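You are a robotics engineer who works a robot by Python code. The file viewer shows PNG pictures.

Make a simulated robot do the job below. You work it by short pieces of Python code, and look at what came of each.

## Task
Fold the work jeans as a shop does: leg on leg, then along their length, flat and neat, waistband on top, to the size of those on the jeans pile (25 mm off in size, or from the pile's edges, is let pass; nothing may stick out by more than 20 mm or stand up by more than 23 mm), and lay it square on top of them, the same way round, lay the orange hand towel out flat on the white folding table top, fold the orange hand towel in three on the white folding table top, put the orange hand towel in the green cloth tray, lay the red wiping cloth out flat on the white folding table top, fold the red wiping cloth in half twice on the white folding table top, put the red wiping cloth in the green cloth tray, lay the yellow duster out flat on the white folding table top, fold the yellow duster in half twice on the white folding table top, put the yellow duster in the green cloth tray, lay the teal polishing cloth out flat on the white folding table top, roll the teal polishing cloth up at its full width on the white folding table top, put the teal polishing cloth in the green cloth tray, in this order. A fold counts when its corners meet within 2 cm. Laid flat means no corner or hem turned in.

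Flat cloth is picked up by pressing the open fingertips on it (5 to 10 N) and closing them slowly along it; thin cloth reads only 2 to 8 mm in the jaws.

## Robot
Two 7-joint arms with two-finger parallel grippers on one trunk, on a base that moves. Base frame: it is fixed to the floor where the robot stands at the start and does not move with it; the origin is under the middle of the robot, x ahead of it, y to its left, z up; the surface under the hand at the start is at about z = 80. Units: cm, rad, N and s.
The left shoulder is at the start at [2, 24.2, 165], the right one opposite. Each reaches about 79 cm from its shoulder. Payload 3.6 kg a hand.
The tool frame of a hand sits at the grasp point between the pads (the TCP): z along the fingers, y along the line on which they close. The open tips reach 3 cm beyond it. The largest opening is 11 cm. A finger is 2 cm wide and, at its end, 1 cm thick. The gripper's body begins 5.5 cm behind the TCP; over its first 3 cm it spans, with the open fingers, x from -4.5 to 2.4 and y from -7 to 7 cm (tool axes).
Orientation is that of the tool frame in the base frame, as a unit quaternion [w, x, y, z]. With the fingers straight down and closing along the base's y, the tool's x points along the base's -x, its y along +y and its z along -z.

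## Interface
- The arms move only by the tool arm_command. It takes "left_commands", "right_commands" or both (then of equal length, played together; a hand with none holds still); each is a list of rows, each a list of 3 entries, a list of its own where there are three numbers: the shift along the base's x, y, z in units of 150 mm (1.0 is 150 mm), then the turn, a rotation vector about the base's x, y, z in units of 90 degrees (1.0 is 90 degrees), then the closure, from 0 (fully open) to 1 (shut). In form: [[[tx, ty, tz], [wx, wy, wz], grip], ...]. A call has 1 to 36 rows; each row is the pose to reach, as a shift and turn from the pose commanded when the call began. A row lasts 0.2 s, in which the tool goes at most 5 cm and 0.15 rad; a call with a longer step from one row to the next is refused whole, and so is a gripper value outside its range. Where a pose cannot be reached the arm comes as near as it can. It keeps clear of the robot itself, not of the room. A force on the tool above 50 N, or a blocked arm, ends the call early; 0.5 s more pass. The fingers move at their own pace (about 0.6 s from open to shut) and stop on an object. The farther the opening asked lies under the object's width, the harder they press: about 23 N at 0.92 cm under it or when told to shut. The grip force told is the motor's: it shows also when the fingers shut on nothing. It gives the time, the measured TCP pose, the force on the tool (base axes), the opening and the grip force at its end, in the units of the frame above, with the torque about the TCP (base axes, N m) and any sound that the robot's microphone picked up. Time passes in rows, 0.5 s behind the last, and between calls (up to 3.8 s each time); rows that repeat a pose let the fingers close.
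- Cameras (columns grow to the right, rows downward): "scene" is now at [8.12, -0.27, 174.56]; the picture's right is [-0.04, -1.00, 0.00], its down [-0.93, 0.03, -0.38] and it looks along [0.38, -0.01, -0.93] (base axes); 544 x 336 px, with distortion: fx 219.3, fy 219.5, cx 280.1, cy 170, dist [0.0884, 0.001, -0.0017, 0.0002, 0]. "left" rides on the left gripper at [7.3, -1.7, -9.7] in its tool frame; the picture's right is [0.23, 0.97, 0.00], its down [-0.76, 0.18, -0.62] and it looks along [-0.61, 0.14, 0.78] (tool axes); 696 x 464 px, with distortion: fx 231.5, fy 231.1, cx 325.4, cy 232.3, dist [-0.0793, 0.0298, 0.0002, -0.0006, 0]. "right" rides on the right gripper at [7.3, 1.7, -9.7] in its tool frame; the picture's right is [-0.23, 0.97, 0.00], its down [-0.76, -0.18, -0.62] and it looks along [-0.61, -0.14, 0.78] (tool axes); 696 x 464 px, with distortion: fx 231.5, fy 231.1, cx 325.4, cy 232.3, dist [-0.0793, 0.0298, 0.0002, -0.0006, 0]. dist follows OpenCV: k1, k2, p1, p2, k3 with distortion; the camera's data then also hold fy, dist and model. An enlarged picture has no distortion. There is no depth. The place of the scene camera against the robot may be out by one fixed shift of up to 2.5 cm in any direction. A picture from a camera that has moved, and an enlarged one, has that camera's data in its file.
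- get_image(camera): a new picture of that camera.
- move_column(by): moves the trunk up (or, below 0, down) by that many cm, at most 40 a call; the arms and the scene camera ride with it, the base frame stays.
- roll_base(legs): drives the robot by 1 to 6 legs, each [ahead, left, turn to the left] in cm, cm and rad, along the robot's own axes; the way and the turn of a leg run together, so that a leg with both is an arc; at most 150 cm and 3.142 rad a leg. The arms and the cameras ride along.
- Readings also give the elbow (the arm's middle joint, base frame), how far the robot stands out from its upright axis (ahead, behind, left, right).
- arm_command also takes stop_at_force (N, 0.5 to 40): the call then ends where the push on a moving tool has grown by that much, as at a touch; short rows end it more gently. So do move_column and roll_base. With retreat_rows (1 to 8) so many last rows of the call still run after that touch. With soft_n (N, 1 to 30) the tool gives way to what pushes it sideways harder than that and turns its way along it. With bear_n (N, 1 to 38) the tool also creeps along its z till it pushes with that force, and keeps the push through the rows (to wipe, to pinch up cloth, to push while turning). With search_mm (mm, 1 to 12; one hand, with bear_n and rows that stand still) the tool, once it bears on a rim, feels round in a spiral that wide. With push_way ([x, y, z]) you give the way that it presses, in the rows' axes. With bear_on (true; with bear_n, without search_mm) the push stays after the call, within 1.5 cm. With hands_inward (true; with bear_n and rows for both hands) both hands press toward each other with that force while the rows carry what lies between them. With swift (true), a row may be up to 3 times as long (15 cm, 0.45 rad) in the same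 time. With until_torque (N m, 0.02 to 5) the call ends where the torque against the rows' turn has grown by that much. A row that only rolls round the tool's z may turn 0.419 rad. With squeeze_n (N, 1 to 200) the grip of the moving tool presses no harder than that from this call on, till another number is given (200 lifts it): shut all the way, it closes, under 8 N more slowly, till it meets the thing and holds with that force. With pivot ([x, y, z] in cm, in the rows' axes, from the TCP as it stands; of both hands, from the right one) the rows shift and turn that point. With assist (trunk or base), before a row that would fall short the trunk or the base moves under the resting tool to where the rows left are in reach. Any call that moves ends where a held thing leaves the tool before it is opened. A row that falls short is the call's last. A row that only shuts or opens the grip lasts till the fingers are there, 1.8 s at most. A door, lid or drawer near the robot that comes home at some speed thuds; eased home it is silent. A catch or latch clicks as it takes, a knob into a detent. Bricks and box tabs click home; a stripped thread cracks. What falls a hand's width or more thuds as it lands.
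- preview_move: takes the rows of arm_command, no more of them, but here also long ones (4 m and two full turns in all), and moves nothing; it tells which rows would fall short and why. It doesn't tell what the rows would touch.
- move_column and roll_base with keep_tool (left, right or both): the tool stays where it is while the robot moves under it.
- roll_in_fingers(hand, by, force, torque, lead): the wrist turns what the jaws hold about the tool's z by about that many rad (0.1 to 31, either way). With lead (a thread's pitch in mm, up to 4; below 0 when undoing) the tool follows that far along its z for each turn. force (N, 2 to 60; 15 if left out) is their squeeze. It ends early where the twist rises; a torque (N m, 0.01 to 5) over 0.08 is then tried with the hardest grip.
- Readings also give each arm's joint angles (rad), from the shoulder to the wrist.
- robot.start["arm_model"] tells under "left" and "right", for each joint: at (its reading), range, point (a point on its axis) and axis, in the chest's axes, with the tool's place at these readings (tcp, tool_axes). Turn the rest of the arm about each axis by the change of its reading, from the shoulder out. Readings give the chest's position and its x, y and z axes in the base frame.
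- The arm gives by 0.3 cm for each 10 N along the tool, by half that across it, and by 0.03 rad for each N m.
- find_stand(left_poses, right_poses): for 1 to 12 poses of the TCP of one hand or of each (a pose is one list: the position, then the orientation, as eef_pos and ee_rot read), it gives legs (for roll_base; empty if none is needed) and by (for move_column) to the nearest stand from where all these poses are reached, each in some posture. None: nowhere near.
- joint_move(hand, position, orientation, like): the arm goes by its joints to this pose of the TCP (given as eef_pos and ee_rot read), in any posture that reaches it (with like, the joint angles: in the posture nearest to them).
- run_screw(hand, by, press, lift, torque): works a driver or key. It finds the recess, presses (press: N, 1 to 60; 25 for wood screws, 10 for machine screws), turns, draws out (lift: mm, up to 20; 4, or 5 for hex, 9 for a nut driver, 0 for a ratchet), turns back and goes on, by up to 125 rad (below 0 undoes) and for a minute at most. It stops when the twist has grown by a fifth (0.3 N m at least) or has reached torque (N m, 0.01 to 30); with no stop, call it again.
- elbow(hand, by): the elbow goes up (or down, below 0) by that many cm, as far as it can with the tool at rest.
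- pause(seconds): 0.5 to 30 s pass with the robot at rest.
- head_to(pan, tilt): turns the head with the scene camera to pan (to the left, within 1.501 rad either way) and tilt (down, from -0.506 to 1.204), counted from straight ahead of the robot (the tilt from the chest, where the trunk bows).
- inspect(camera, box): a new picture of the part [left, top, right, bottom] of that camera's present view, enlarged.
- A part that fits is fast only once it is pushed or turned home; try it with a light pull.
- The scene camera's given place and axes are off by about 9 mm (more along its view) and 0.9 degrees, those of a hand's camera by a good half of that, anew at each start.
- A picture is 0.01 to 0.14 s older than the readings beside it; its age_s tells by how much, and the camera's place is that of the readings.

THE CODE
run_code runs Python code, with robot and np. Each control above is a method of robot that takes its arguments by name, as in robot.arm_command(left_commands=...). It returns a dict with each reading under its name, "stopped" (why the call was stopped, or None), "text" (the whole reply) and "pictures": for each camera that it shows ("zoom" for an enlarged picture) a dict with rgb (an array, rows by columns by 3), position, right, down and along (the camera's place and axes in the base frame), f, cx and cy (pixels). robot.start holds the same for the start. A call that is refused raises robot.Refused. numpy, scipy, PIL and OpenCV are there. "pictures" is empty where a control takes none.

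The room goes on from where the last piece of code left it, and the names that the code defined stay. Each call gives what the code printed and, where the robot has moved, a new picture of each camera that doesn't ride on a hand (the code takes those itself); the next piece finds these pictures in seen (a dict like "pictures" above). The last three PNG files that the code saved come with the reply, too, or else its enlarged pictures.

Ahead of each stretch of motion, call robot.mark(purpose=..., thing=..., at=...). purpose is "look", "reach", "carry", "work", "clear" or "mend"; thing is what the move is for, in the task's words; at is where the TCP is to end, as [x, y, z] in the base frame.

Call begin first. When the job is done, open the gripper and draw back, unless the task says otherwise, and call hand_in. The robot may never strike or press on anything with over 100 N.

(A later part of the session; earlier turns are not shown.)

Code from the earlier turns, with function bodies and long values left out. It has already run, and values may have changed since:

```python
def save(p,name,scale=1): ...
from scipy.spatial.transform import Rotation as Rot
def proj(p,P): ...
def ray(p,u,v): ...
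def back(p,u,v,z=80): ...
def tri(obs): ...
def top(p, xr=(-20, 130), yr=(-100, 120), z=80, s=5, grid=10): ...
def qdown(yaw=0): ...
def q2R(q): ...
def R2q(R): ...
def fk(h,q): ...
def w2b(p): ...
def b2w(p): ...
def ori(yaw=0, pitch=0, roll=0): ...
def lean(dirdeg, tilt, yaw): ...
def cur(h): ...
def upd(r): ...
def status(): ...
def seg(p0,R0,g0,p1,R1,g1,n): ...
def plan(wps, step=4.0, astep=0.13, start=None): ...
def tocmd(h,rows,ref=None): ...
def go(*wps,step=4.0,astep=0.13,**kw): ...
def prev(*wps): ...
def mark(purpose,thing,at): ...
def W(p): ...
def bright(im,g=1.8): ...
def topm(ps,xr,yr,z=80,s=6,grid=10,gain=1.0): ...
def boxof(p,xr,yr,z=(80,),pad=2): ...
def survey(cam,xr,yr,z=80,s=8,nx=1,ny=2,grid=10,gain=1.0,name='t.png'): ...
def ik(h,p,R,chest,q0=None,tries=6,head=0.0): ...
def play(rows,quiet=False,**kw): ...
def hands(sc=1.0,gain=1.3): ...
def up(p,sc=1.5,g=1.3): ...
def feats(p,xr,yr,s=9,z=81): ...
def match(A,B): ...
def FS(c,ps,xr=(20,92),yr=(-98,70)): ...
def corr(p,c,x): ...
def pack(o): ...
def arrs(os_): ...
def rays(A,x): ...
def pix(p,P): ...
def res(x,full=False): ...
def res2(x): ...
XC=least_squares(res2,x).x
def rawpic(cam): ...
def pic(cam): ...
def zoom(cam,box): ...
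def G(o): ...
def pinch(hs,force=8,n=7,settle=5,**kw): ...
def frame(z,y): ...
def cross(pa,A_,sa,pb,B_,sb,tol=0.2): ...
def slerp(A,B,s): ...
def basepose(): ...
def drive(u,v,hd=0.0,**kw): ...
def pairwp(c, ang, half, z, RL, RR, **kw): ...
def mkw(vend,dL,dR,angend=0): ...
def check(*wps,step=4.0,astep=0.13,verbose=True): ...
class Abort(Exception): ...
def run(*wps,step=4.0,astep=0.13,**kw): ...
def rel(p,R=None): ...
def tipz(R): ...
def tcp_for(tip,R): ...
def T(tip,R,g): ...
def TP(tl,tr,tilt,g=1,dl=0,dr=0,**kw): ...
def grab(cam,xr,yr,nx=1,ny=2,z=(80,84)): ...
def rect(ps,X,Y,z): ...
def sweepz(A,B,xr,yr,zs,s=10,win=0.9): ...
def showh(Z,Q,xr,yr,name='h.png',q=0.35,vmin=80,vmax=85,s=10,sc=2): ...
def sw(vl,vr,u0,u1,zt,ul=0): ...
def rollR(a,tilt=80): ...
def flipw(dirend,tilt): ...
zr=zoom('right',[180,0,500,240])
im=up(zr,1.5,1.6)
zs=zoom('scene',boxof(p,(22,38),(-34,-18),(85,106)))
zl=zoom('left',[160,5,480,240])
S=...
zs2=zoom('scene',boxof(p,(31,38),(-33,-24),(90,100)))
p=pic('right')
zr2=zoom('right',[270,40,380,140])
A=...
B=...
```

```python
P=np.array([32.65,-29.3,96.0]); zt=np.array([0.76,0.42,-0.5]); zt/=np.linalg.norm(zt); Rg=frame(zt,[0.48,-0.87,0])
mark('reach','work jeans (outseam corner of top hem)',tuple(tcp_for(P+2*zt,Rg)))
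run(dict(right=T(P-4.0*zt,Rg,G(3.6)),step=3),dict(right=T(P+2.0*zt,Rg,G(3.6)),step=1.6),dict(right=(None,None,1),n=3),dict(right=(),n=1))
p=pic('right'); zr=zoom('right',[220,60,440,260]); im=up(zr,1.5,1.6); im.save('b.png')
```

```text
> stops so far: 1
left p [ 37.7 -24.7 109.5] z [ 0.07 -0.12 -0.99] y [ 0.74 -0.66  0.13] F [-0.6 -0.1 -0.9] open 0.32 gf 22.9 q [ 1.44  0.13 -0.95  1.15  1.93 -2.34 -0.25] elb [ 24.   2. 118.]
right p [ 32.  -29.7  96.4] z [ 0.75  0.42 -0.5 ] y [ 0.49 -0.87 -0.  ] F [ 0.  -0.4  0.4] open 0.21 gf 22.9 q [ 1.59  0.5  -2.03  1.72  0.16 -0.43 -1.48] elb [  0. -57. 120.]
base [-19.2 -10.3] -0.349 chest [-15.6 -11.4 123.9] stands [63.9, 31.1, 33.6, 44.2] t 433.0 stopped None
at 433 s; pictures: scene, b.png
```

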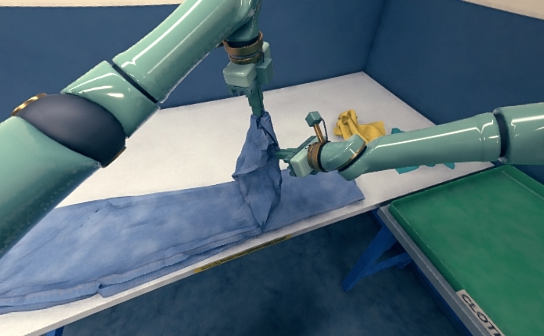

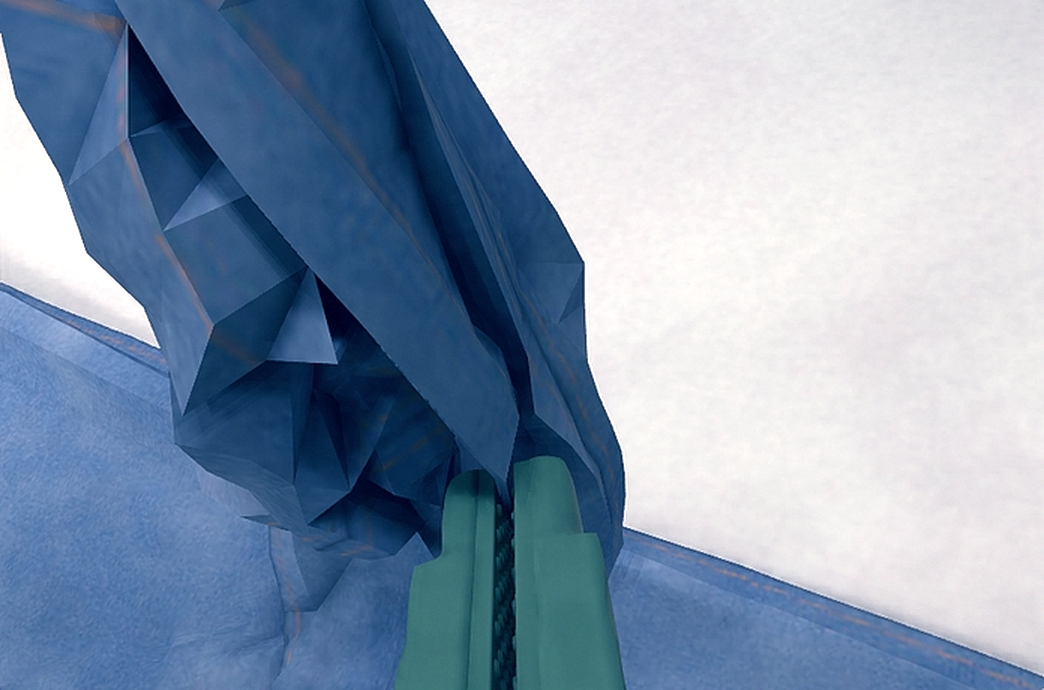

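```python
mark('work','work jeans (hang top leg flat)',(22.5,-27,113))
Rg3=lean(0,42,182); Rl3=lean(-60,8,290)
run(dict(right=T((28.8,-28,99),slerp(Rg,Rg3,0.4),1),left=T((38,-25.5,106.3),lean(-60,8,250),1),step=2.5,astep=0.14),
    dict(right=T((25.5,-27.5,105),slerp(Rg,Rg3,0.8),1),left=T((38,-26,106),lean(-60,8,272),1),step=2.5,astep=0.14),
    dict(right=T((25,-27.5,110.5),Rg3,1),left=T((38,-26.5,106),Rl3,1),step=2.5,astep=0.14))
p=pic('right'); zr=zoom('right',[150,0,520,260]); im=up(zr,1.5,1.6); im.save('b.png')
p=pic('scene'); zs=zoom('scene',boxof(p,(20,40),(-40,-10),(82,108))); up(zs,2,1.3).save('a.png')
p=pic('left'); zl=zoom('left',[130,5,480,260]); up(zl,1.5,1.5).save('c.png')
```

```text
> stops so far: 1
left p [ 37.4 -26.3 109.4] z [ 0.05 -0.13 -0.99] y [0.94 0.33 0.01] F [-14.3   0.2   6.7] open 0.36 gf 22.7 q [ 1.5   0.11 -1.07  1.08  1.95 -2.2   0.75] elb [ 24.   1. 120.]
right p [ 23.4 -27.5 112.7] z [ 0.67 -0.01 -0.74] y [ 0.02 -1.    0.03] F [14.3 -0.7 -7. ] open 0.21 gf 22.9 q [ 2.22  0.36 -2.    2.16  1.42 -1.24 -1.16] elb [  0. -52. 138.]
base [-19.2 -10.3] -0.349 chest [-15.7 -11.4 124. ] stands [64.0, 31.1, 32.9, 39.4] t 435.5 stopped None
at 437 s; pictures: scene, b.png, a.png, c.png
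```

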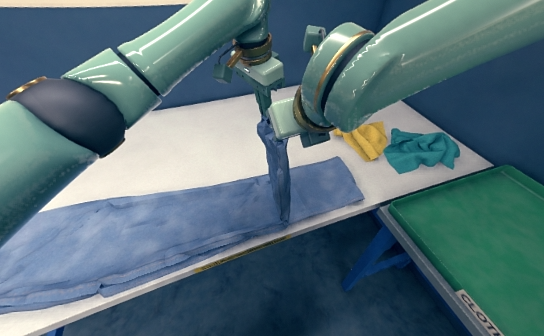

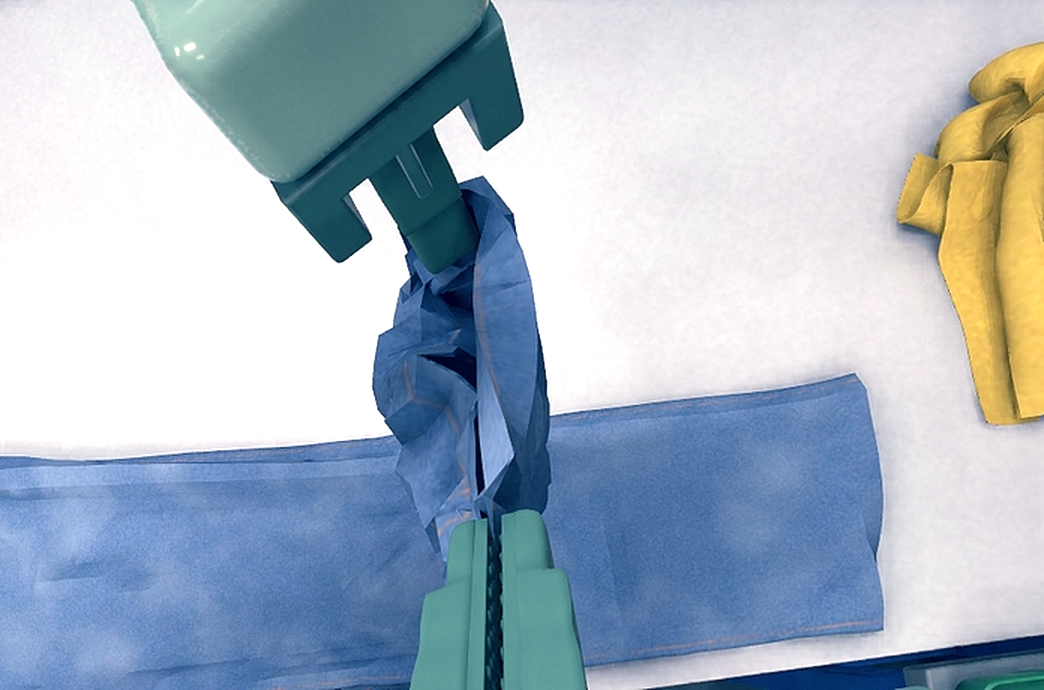

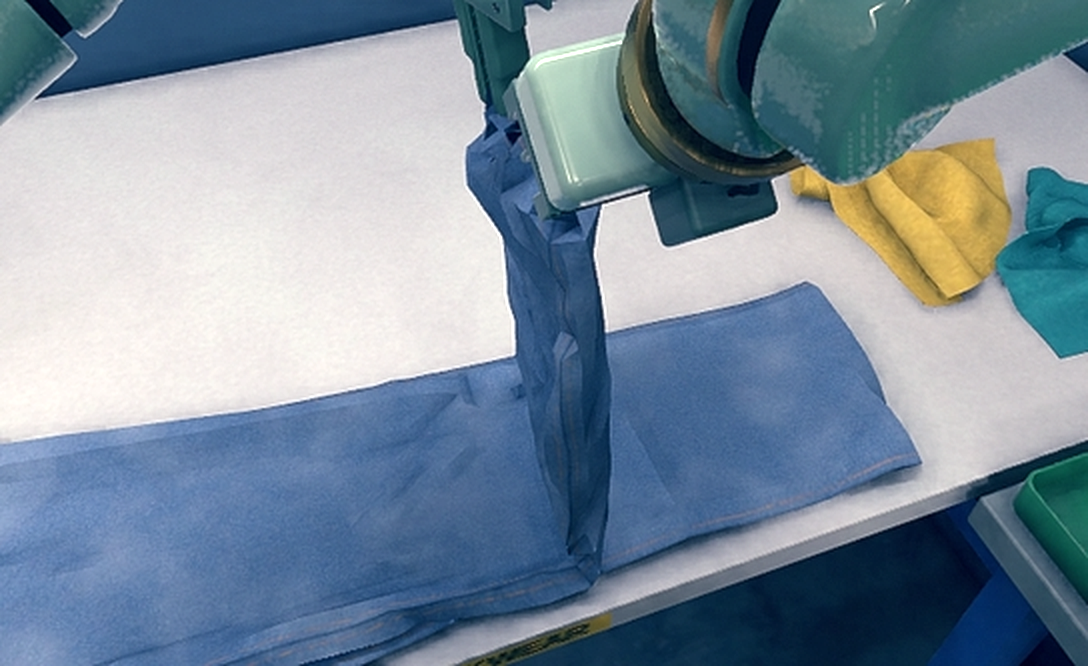

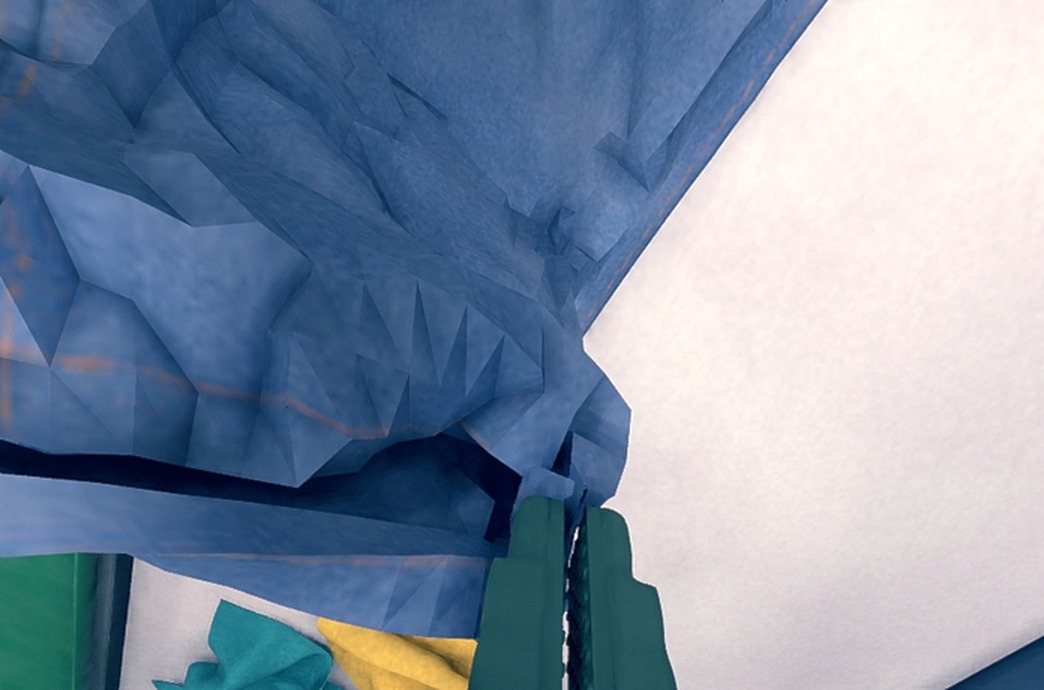

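```python
mark('work','work jeans (fold top leg)',(22,2.5,86))
RX=lambda d: Rot.from_euler('x',d,degrees=True)
wps=[dict(right=T((25.3,-21,106),RX(-8)*Rg3,1),left=T((37.6,-21.5,102.3),lean(-80,12,288),1),step=3),
     dict(right=T((24.6,-11,97.5),RX(-16)*Rg3,1),left=T((37.0,-13,95),lean(-90,20,285),1),step=3),
     dict(right=T((24.0,-2.5,89),RX(-20)*Rg3,1),left=T((36.4,-6,88),lean(-90,25,285),1),step=3),
     dict(right=T((23.8,1.5,84.5),RX(-20)*Rg3,1),left=T((36.2,-2.5,84.2),lean(-90,28,285),1),step=2)]
run(*wps)
ps=survey('scene',(12,52),(-60,15),z=82,s=14,ny=2,gain=1.3)
a,b=hands()
```

```text
PREVIEW(17 rows): right hand would fall short: row 12, 13, 14, 15, 16, 17 (row 12: joint 2 at its end (1 is at the shoulder); short by 0.6 cm and 0.0 rad; no clear posture reaches the last pose from here; it does with the base 0.0 cm ahead and 10.0 to the left; it does with the tool turned by [0.314, 0.262, 0.332] rad about the base axes; with assist the robot looks for a place from which the rows are in reach)
Traceback (most recent call last):
  File "code125", line 8, in <module>
    run(*wps)
    ~~~^^^^^^
  File "code52", line 12, in run
    if not check(*wps,step=step,astep=astep): raise Abort('preview')
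                                              ^^^^^^^^^^^^^^^^^^^^^^
Abort: preview
at 437 s; pictures: scene
```

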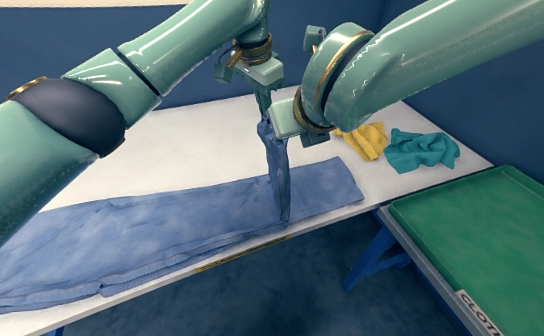

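```python
def mk(phis,yaws):
    Rz=lambda d: Rot.from_euler('z',d,degrees=True)
    return [dict(right=T((25.3,-21,106),Rz(yaws[0])*RX(phis[0])*Rg3,1),left=T((37.6,-21.5,102.3),lean(-80,12,288),1),step=3),
     dict(right=T((24.6,-11,97.5),Rz(yaws[1])*RX(phis[1])*Rg3,1),left=T((37.0,-13,95),lean(-90,20,285),1),step=3),
     dict(right=T((24.0,-2.5,89),Rz(yaws[2])*RX(phis[2])*Rg3,1),left=T((36.4,-6,88),lean(-90,25,285),1),step=3),
     dict(right=T((23.8,1.5,84.5),Rz(yaws[3])*RX(phis[3])*Rg3,1),left=T((36.2,-2.5,84.2),lean(-90,28,285),1),step=2)]
for ph,ya in [((0,0,0,0),(0,0,0,0)),((-5,-10,-15,-15),(5,10,18,22)),((0,0,0,0),(4,8,12,15))]:
    print(ph,ya,check(*mk(ph,ya)))
```

```text
PREVIEW(17 rows): right hand would fall short: row 17 (row 17: the arm would meet the robot's body; short by 1.8 cm and 0.0 rad; no clear posture reaches the last pose from here; it does with the base 0.0 cm ahead and 10.0 to the left; it does with the tool turned by [0.175, 0.07, 0.175] rad about the base axes; with assist the robot looks for a place from which the rows are in reach)
(0, 0, 0, 0) (0, 0, 0, 0) False
(-5, -10, -15, -15) (5, 10, 18, 22) True
(0, 0, 0, 0) (4, 8, 12, 15) True
at 437 s; pictures: scene
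```

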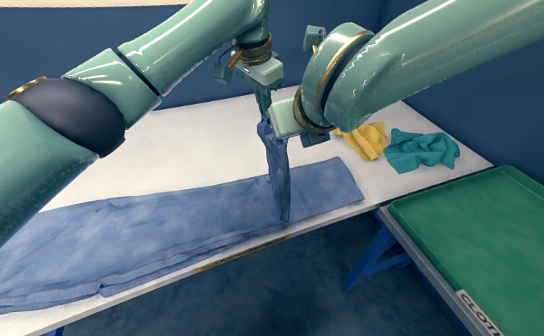

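```python
run(*mk((-5,-10,-15,-15),(5,10,18,22)))
ps=survey('scene',(12,52),(-60,15),z=82,s=14,ny=2,gain=1.3)
a,b=hands()
```

```text
> stops so far: 1
left p [36.3 -0.8 86.4] z [ 0.   -0.46 -0.89] y [ 0.96  0.24 -0.12] F [-13.2   5.6   2. ] open 0.36 gf 22.7 q [ 0.6   0.8  -0.63  1.57  1.7  -1.49 -0.16] elb [ 14.  26. 105.]
right p [21.8  0.6 86.8] z [ 0.7   0.06 -0.71] y [ 0.37 -0.88  0.29] F [12.9 -6.2 -1.8] open 0.24 gf 23.1 q [ 1.06 -0.41 -1.89  1.28  0.72 -1.58 -1.52] elb [  4. -28. 107.]
base [-19.2 -10.3] -0.349 chest [-15.5 -11.4 123.9] stands [54.0, 31.1, 53.2, 31.2] t 440.5 stopped None
at 441 s; pictures: scene, t.png, hands.png
```

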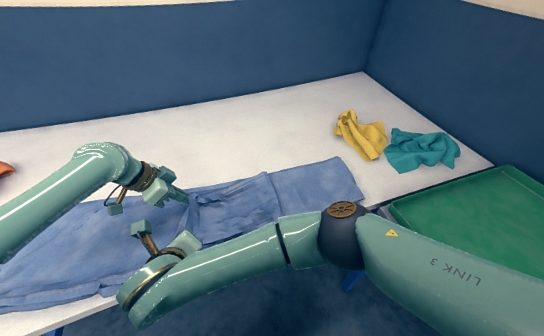

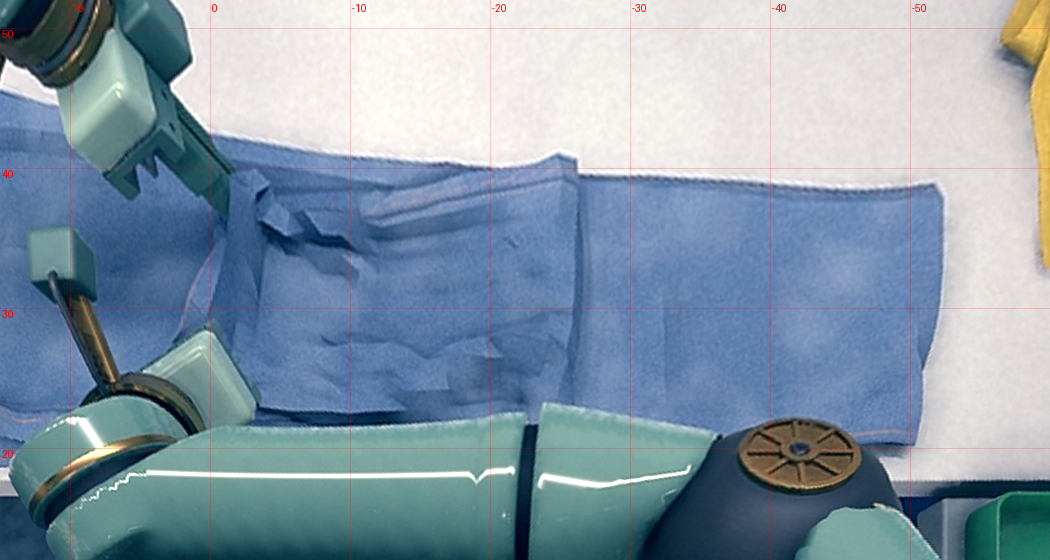

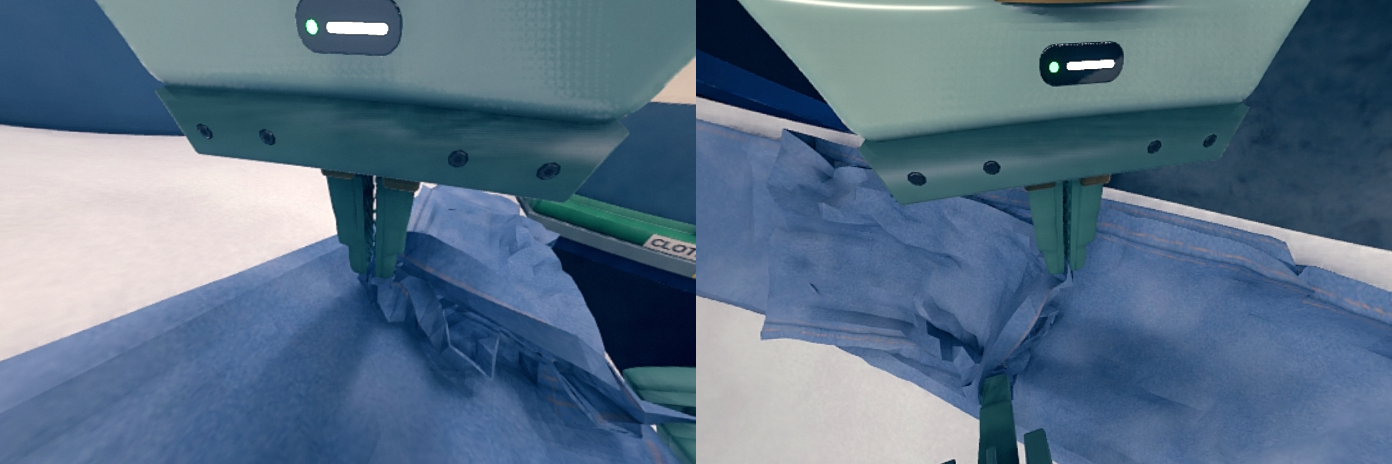

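```python
mark('clear','work jeans',(24,-8,100))
pl,Rl=cur('left'); pr,Rr=cur('right')
run(dict(left=(None,None,G(4.0)),right=(),n=3),
    dict(left=(pl+[0.5,2,4],Rl,G(4.5)),right=(None,None,G(3)),n=2),
    dict(left=(pl+[0.5,3,9],Rl,G(4.5)),right=(pr-4*Rr.apply([0,0,1]),Rr,G(4)),step=3),
    dict(left=((38,2,102),lean(-90,25,275),G(4.5)),right=((17,-22,99),lean(0,42,182),G(4.5)),step=4))
ps=survey('scene',(12,52),(-60,15),z=81.5,s=14,ny=2,gain=1.3)
p=pic('scene'); zs=zoom('scene',boxof(p,(18,42),(-28,8),(82,86))); up(zs,2,1.3).save('a.png')
a,b=hands()
```

```text
> stops so far: 1
left p [ 38.2   1.8 101.9] z [ 0.01 -0.43 -0.9 ] y [ 1.    0.08 -0.03] F [-0.5 -0.1  0.6] open 4.5 gf 0.2 q [ 0.9   0.97 -0.64  1.71  2.05 -1.83 -0.04] elb [ 17.  29. 112.]
right p [ 16.6 -21.5  99.2] z [ 0.67  0.02 -0.74] y [ 0.05 -1.    0.02] F [-0.5 -0.9  0.1] open 4.54 gf 0.1 q [ 0.66  0.2  -1.14  2.27  0.88 -2.27 -1.46] elb [ -7. -44.  98.]
base [-19.2 -10.3] -0.349 chest [-15.6 -11.4 124. ] stands [55.1, 31.1, 56.7, 35.3] t 445.1 stopped None
at 445 s; pictures: scene, t.png, a.png, hands.png
```

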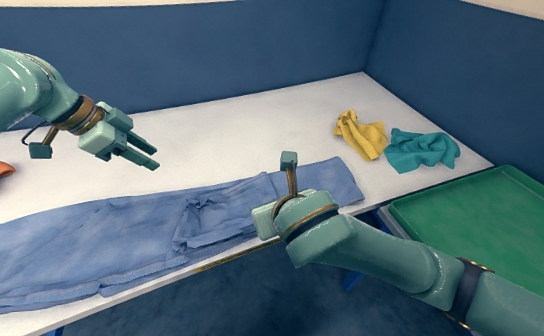

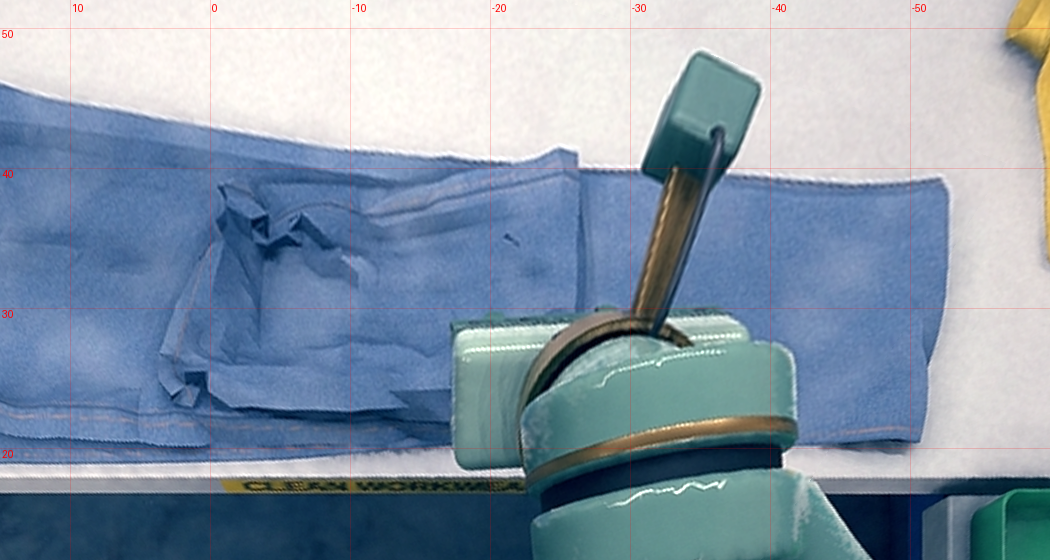

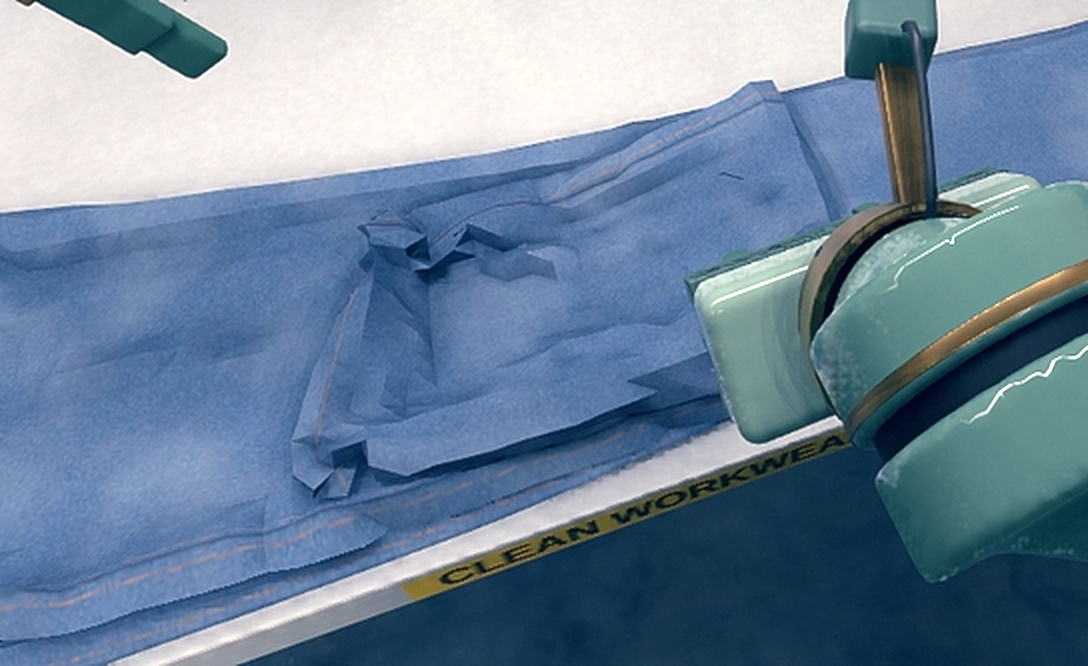

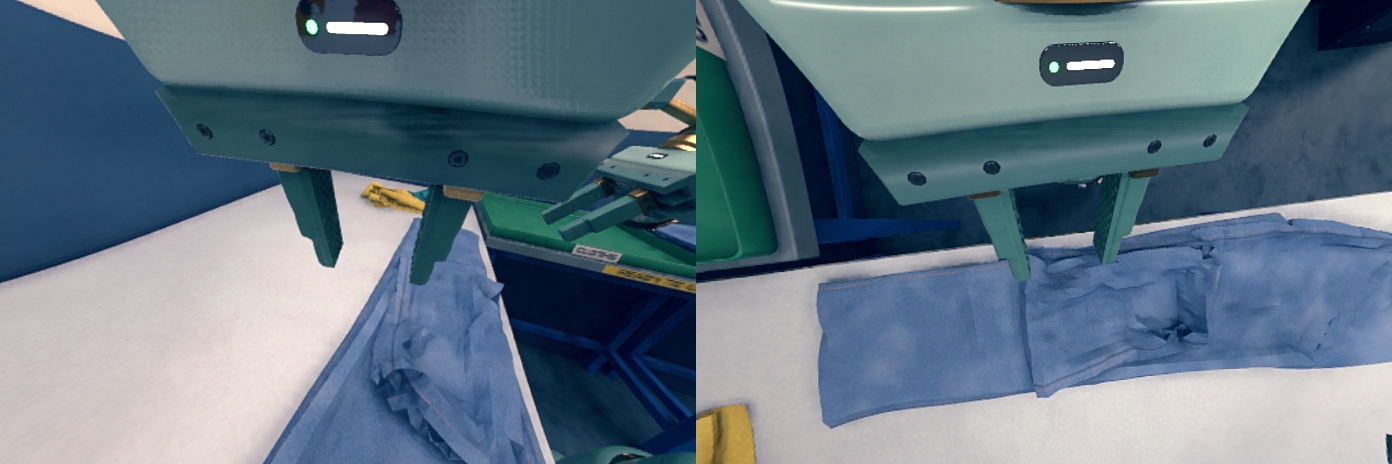

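```python
xr,yr=(17,45),(-30,12)
A=grab('right',xr,yr,1,2,(80,85)); B=grab('left',xr,yr,1,2,(80,85)); C=grab('scene',xr,yr,1,2,(80,85))
Z,Q=sweepz(A,C,xr,yr,np.arange(79.8,87,0.15)); showh(Z,Q,xr,yr,'h.png',vmin=80,vmax=86)
Z2,Q2=sweepz(A,B,xr,yr,np.arange(79.8,87,0.15)); showh(Z2,Q2,xr,yr,'h2.png',vmin=80,vmax=86)
p=pic('left'); zl=zoom('left',boxof(p,(20,42),(-12,6),(81,85))); up(zl,1.5,1.4).save('c.png')
```

```text
at 445 s; pictures: h.png, h2.png, c.png
```

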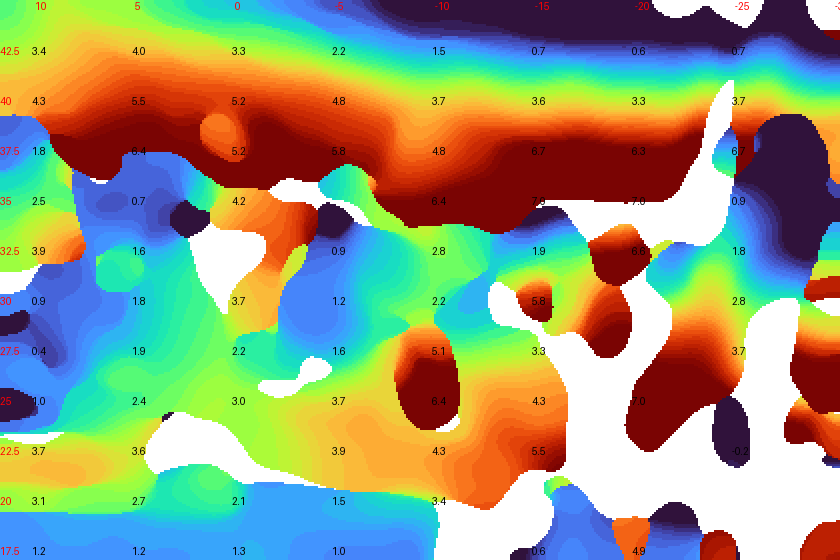

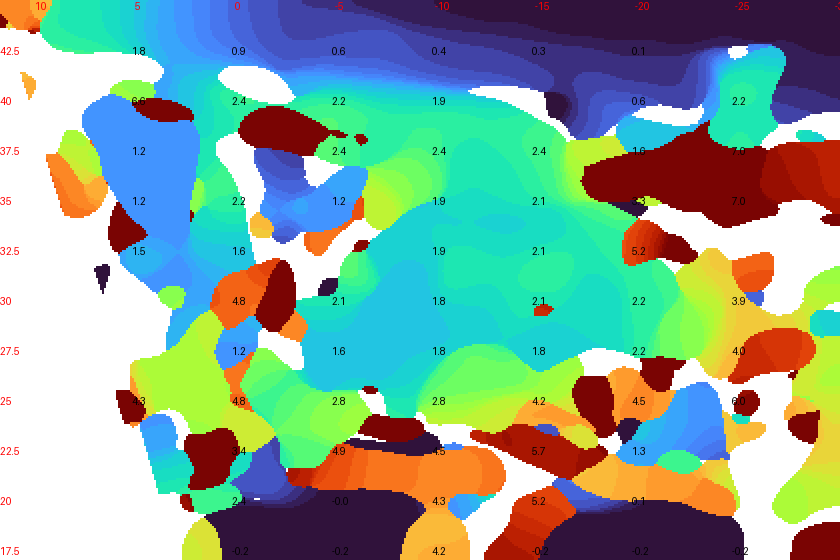

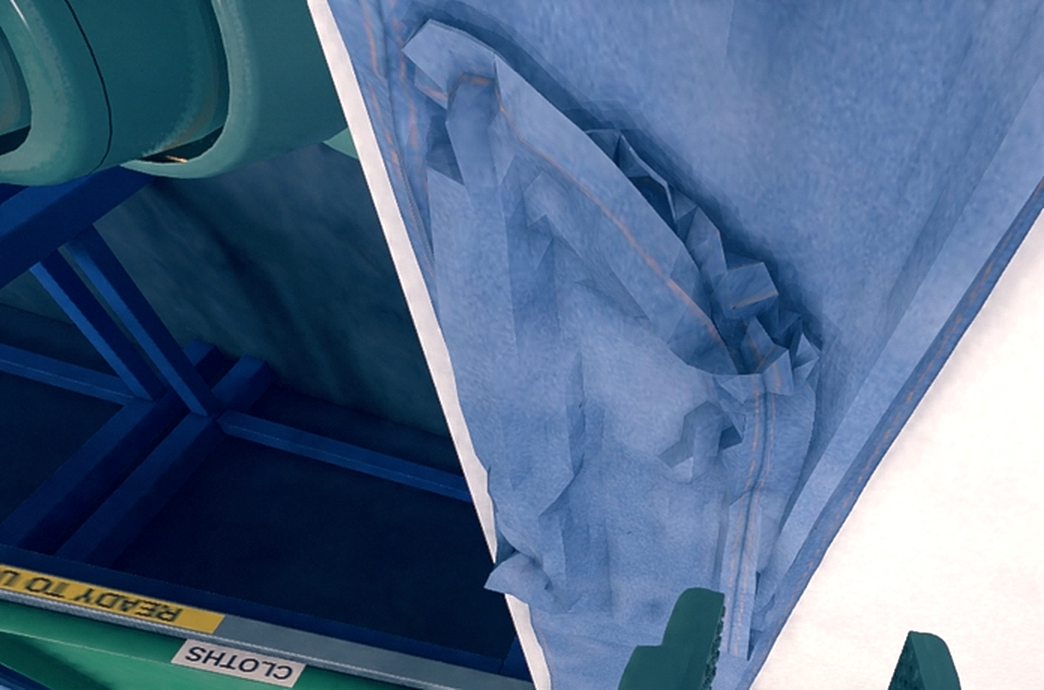

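```python
mark('reach','work jeans (hem of bottom leg)',(23,-52,86))
drive(-8,-17.5,-42)
ps=survey('scene',(12,52),(-65,-15),z=81,s=16,ny=2,gain=1.3)
p=pic('left'); zl=zoom('left',boxof(p,(18,42),(-58,-44),(80,82))); up(zl,1.5,1.4).save('c.png')
p=pic('right'); zr=zoom('right',boxof(p,(18,42),(-58,-44),(80,82))); up(zr,1.5,1.4).save('b.png')
```

```text
left p [ 49.9 -27.3 101.9] z [-0.15 -0.41 -0.9 ] y [ 0.96 -0.29 -0.03] F [-0.6 -0.5 -0.3] open 4.5 gf 0.0 q [ 0.9   0.97 -0.64  1.71  2.05 -1.83 -0.04] elb [ 40.   6. 112.]
right p [ 21.1 -41.1  99.2] z [ 0.63 -0.23 -0.74] y [-0.32 -0.95  0.02] F [1.2 0.6 0.5] open 4.54 gf 0.1 q [ 0.66  0.2  -1.14  2.27  0.88 -2.27 -1.46] elb [ -9. -53.  98.]
base [ -7.8 -17.4] -0.72 chest [ -5.2 -19.8 123.9] stands [55.1, 31.8, 56.7, 35.3] t 447.4 stopped None
at 447 s; pictures: scene, t.png, c.png, b.png
```

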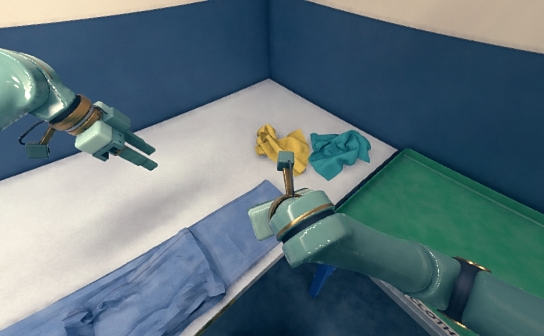

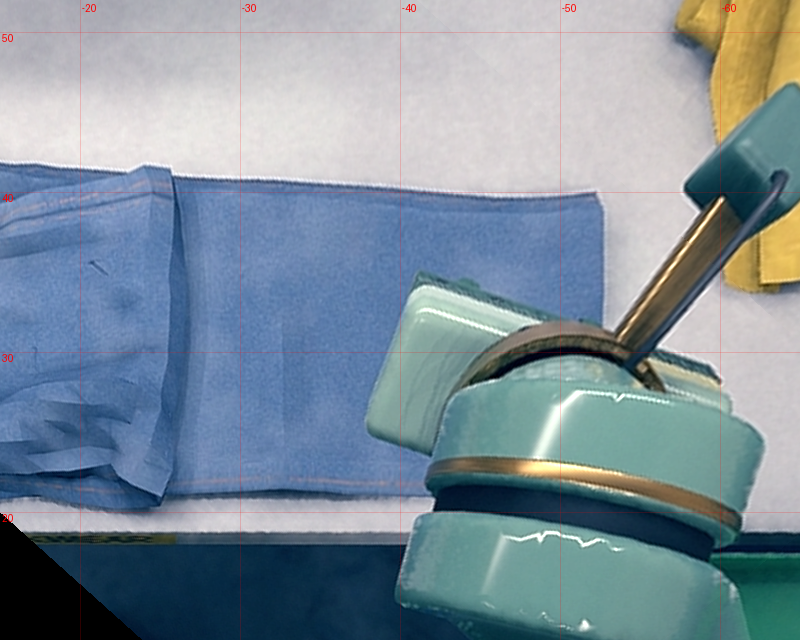

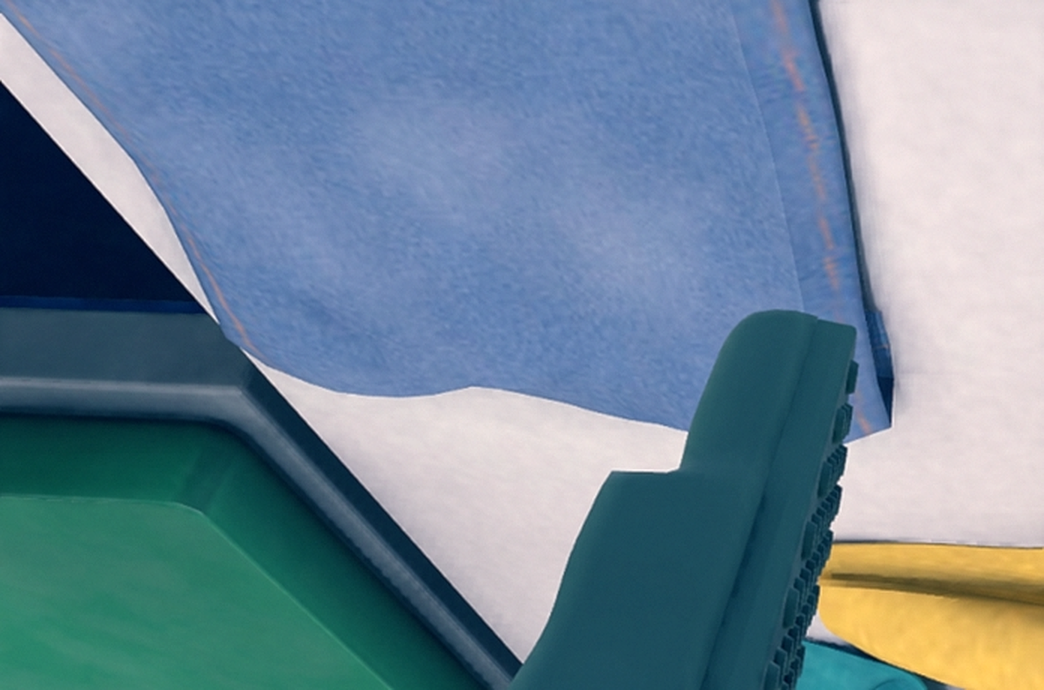

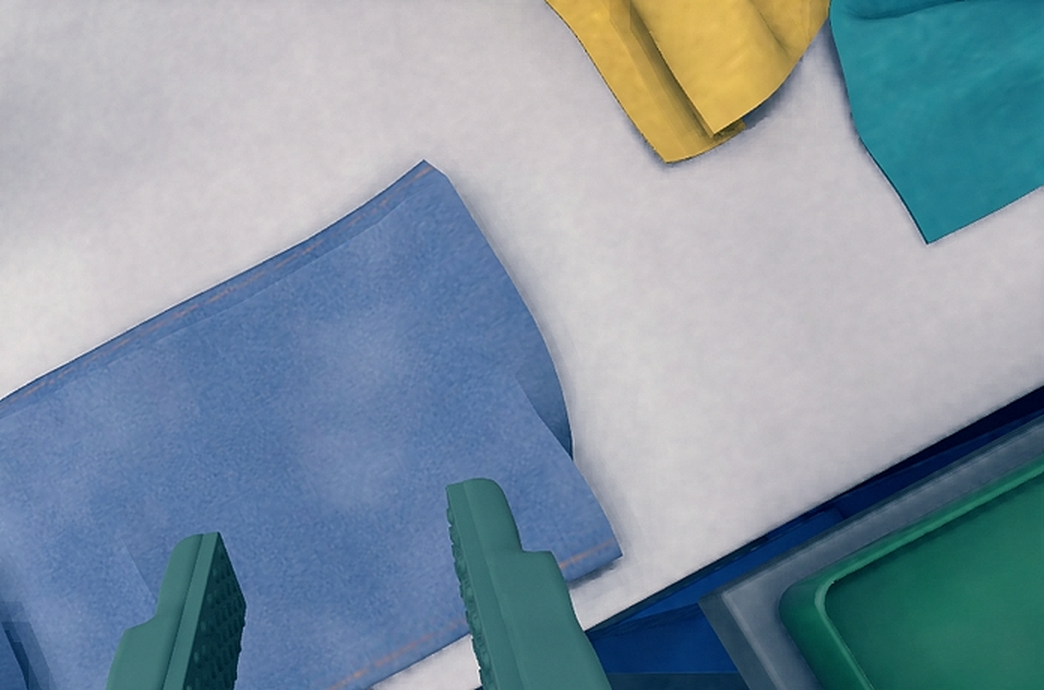

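```python
cross(zr,{'in':(424,160),'out':(622,555),'notch':(570,455),'in2':(445,177)},1.5,zl,{'in':(892,428),'out':(245,347),'n':(472,387),'m':(380,397)},1.5,tol=0.4)
p=pic('left'); zl2=zoom('left',boxof(p,(36,42),(-55,-44),(80,82))); up(zl2,1.5,1.6).save('c.png')
for nm,RL,RR in [('v,30/30',lean(0,28,180),lean(0,30,180)),('v,180/0',lean(0,25,180),lean(0,28,0)),('u',lean(-90,28,270),lean(90,5,90)),('u2',lean(-90,28,270),lean(90,10,270))]:
    print(nm,check(dict(left=T((38,-51,88),RL,G(4.5)),right=T((23,-50,88),RR,G(4.5)),step=6,astep=0.2),dict(left=T((38,-51,80.3),RL,G(4.5)),right=T((23,-50,80.3),RR,G(4.5))),
       dict(left=T((38,-45,95),RL,1),right=T((23,-44,95),RR,1)),dict(left=T((38,-37,84),RL,1),right=T((23,-36,84),RR,1))))
```

```text
in [('in', [38.8, -52.4, 81.5], 0.1)]
out [('out', [19.8, -50.9, 81.0], 0.29)]
notch [('m', [24.4, -50.9, 82.4], 0.08)]
in2 [('in', [38.3, -53.2, 80.7], 0.32)]
PREVIEW(18 rows): left hand would fall short: row 8, 9, 10, 15, 16, 17, 18 (row 8: the arm would meet the other arm; short by 1.1 cm and 0.052 rad; another posture of the arm reaches the last pose; with assist the robot looks for a place from which the rows are in reach)
right hand would fall short: row 11, 12, 13, 14, 15 (row 11: the arm would meet the other arm; short by 3.1 cm and 0.0 rad; another posture of the arm reaches the last pose; with assist the robot looks for a place from which the rows are in reach)
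v,30/30 False
v,180/0 True
u True
PREVIEW(20 rows): right hand would fall short: row 7, 8, 9, 10, 11, 12, 13, 14, 15, 16, 17, 18, 19, 20 (row 7: joint 7 at its end (1 is at the shoulder); short by 0.6 cm and 0.087 rad; another posture of the arm reaches the last pose; with assist the robot looks for a place from which the rows are in reach)
u2 False
at 447 s; pictures: scene, c.png
```

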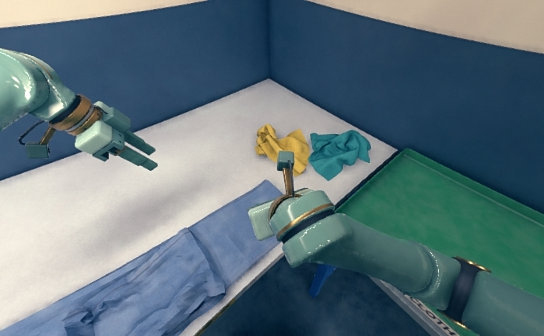

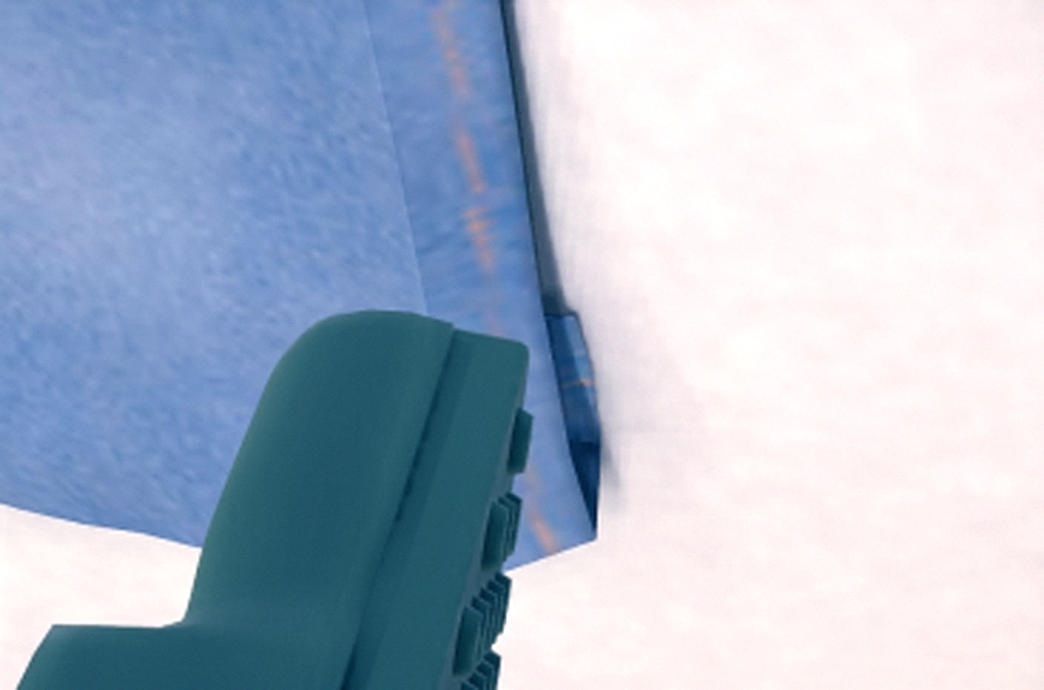

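```python
for u_,v_ in [(590,628),(1040,388),(800,517)]: print('R',back(zr,u_/1.5,v_/1.5,80).round(1))
for u_,v_ in [(0,85),(240,348),(520,660)]: print('L',back(zl,u_/1.5,v_/1.5,80).round(1))
ps=survey('scene',(10,50),(-100,0),z=80,s=10,ny=2,gain=1.3)
ps=survey('right',(10,50),(-100,0),z=80,s=10,ny=2,gain=1.3,name='t2.png')
print(XC)
```

```text
R [ 18.  -48.8  80. ]
R [ 18.  -68.4  80. ]
R [ 18.  -58.2  80. ]
L [ 18.2 -41.9  80. ]
L [ 18.3 -52.   80. ]
L [ 18.3 -72.2  80. ]
[-1.31011001  1.08603284 -2.00565583 -0.33045284  0.92464981  0.39128731
  0.16578328 -0.23751037  0.22460639 -0.16593821  0.08411437  1.04891341
 -0.16021585  0.03404485 -1.0113811  -0.07838064 -0.01657864 -0.28059657]
at 447 s; pictures: t.png, t2.png
```

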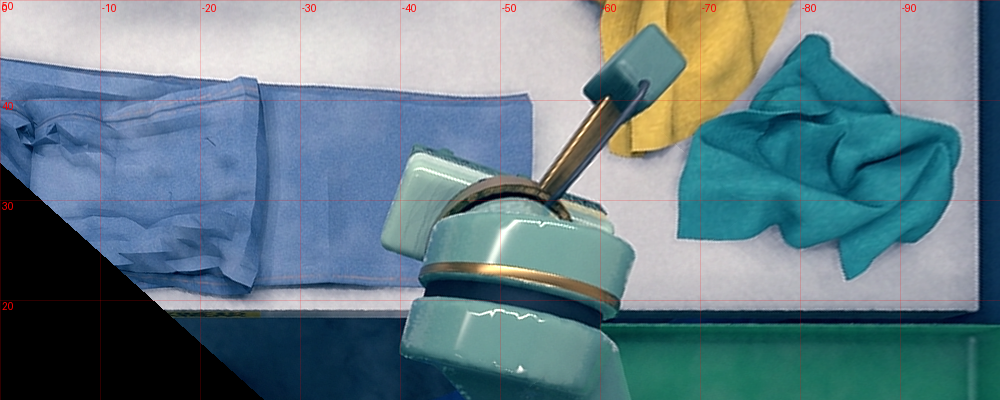

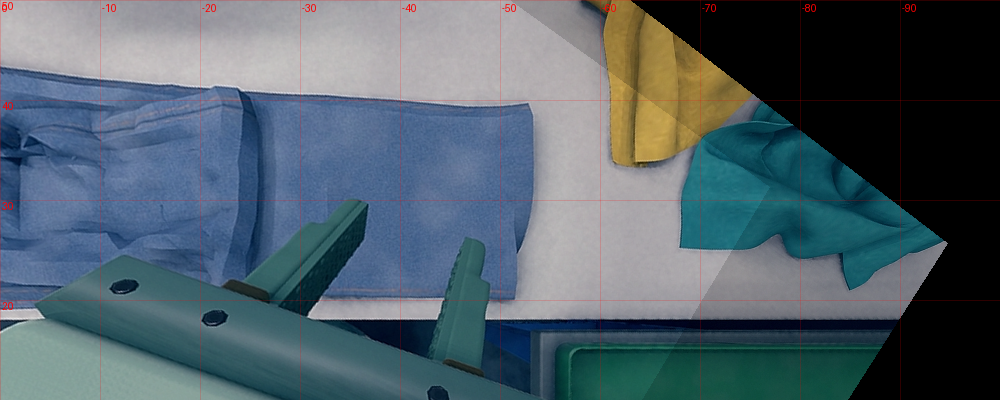

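```python
RL,RR=lean(0,24,180),lean(0,26,0)
tl=np.array([37.0,-51.0,0]); tr=np.array([22.4,-49.7,0]); Zv=lambda z: np.array([0,0,z])
mark('reach','work jeans (hem of bottom leg)',tuple(tcp_for(tr+Zv(80.4),RR)))
Rmid=lean(0,32,90)
run(dict(left=T((43,-42,92),slerp(cur('left')[1],RL,0.55),G(5.5)),right=T((21,-47,92),Rmid,G(5.5)),step=4,astep=0.145),
    dict(left=T(tl+[-1,0,85],RL,G(5.5)),right=T(tr+[-1,0,85],RR,G(5.5)),step=4,astep=0.145),
    dict(left=T(tl+[-0.6,0,81.9],RL,G(5.5)),right=T(tr+[-0.6,0,81.9],RR,G(5.5)),step=2))
a,b=hands()
```

```text
> stops so far: 1
left p [ 35.3 -51.   84.7] z [ 0.41 -0.   -0.91] y [-0. -1. -0.] F [ 0.2 -0.2  0. ] open 5.5 gf 0.2 q [ 1.09 -0.   -1.35  1.05  1.13 -1.86 -0.77] elb [ 30. -23. 107.]
right p [ 20.3 -49.6  84.7] z [ 0.44 -0.   -0.9 ] y [0. 1. 0.] F [ 0.  -1.1  0.4] open 5.53 gf 0.0 q [ 0.18 -0.06 -0.39  1.89  0.72 -1.88  0.29] elb [-14. -40.  93.]
base [ -7.8 -17.3] -0.72 chest [ -5.2 -19.8 123.9] stands [58.7, 31.8, 29.9, 29.8] t 452.6 stopped None
at 453 s; pictures: scene, hands.png
```

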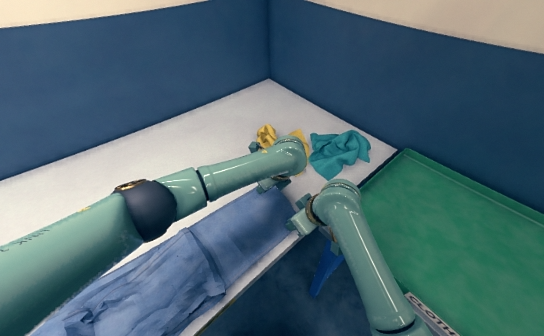

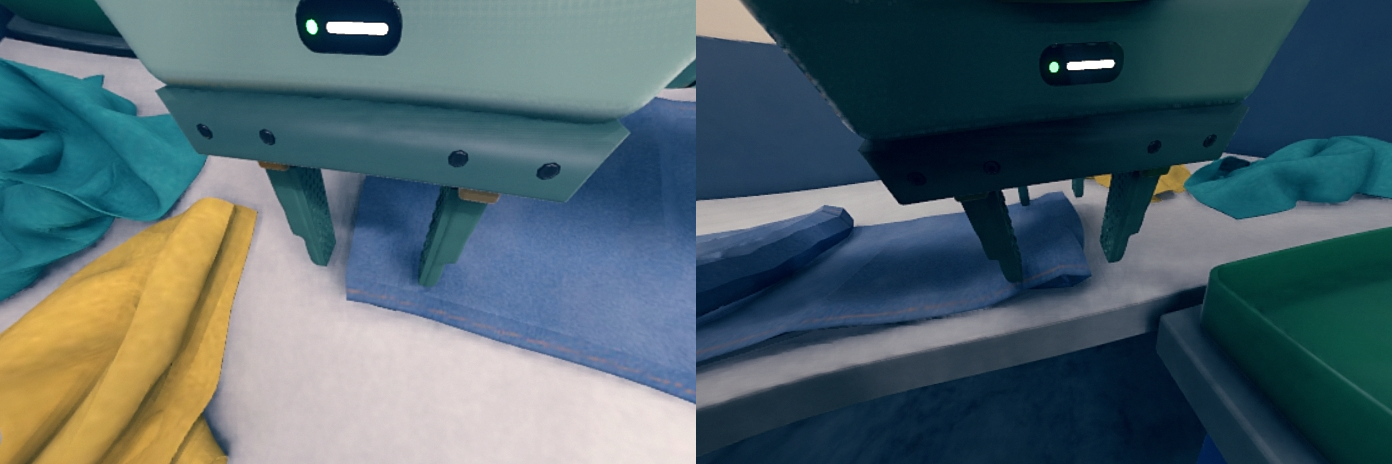

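```python
p=pic('right'); zr=zoom('right',[250,150,450,300]); up(zr,1.2,1.9).save('a.png')
pinch(['left','right'],force=6)
p=pic('right'); zr=zoom('right',[220,130,450,300]); up(zr,1.2,1.9).save('b.png')
p=pic('left'); zl=zoom('left',[220,130,450,300]); up(zl,1.2,1.4).save('c.png')
```

```text
> stops so far: 1
left p [ 35.7 -50.9  83.6] z [ 0.41 -0.   -0.91] y [-0. -1.  0.] F [-0.7 -0.3  6.9] open 1.12 gf 20.1 q [ 1.08 -0.01 -1.36  1.    1.1  -1.81 -0.81] elb [ 30. -22. 107.]
right p [ 21.1 -49.5  83.3] z [ 0.45  0.   -0.9 ] y [0. 1. 0.] F [1.4 1.5 7.2] open 0.55 gf 15.6 q [ 0.19 -0.04 -0.4   1.83  0.7  -1.79  0.26] elb [-14. -41.  93.]
base [ -7.8 -17.3] -0.72 chest [ -5.2 -19.6 123.9] stands [58.7, 31.8, 29.8, 29.9] t 457.4 stopped None
at 457 s; pictures: scene, a.png, b.png, c.png
```

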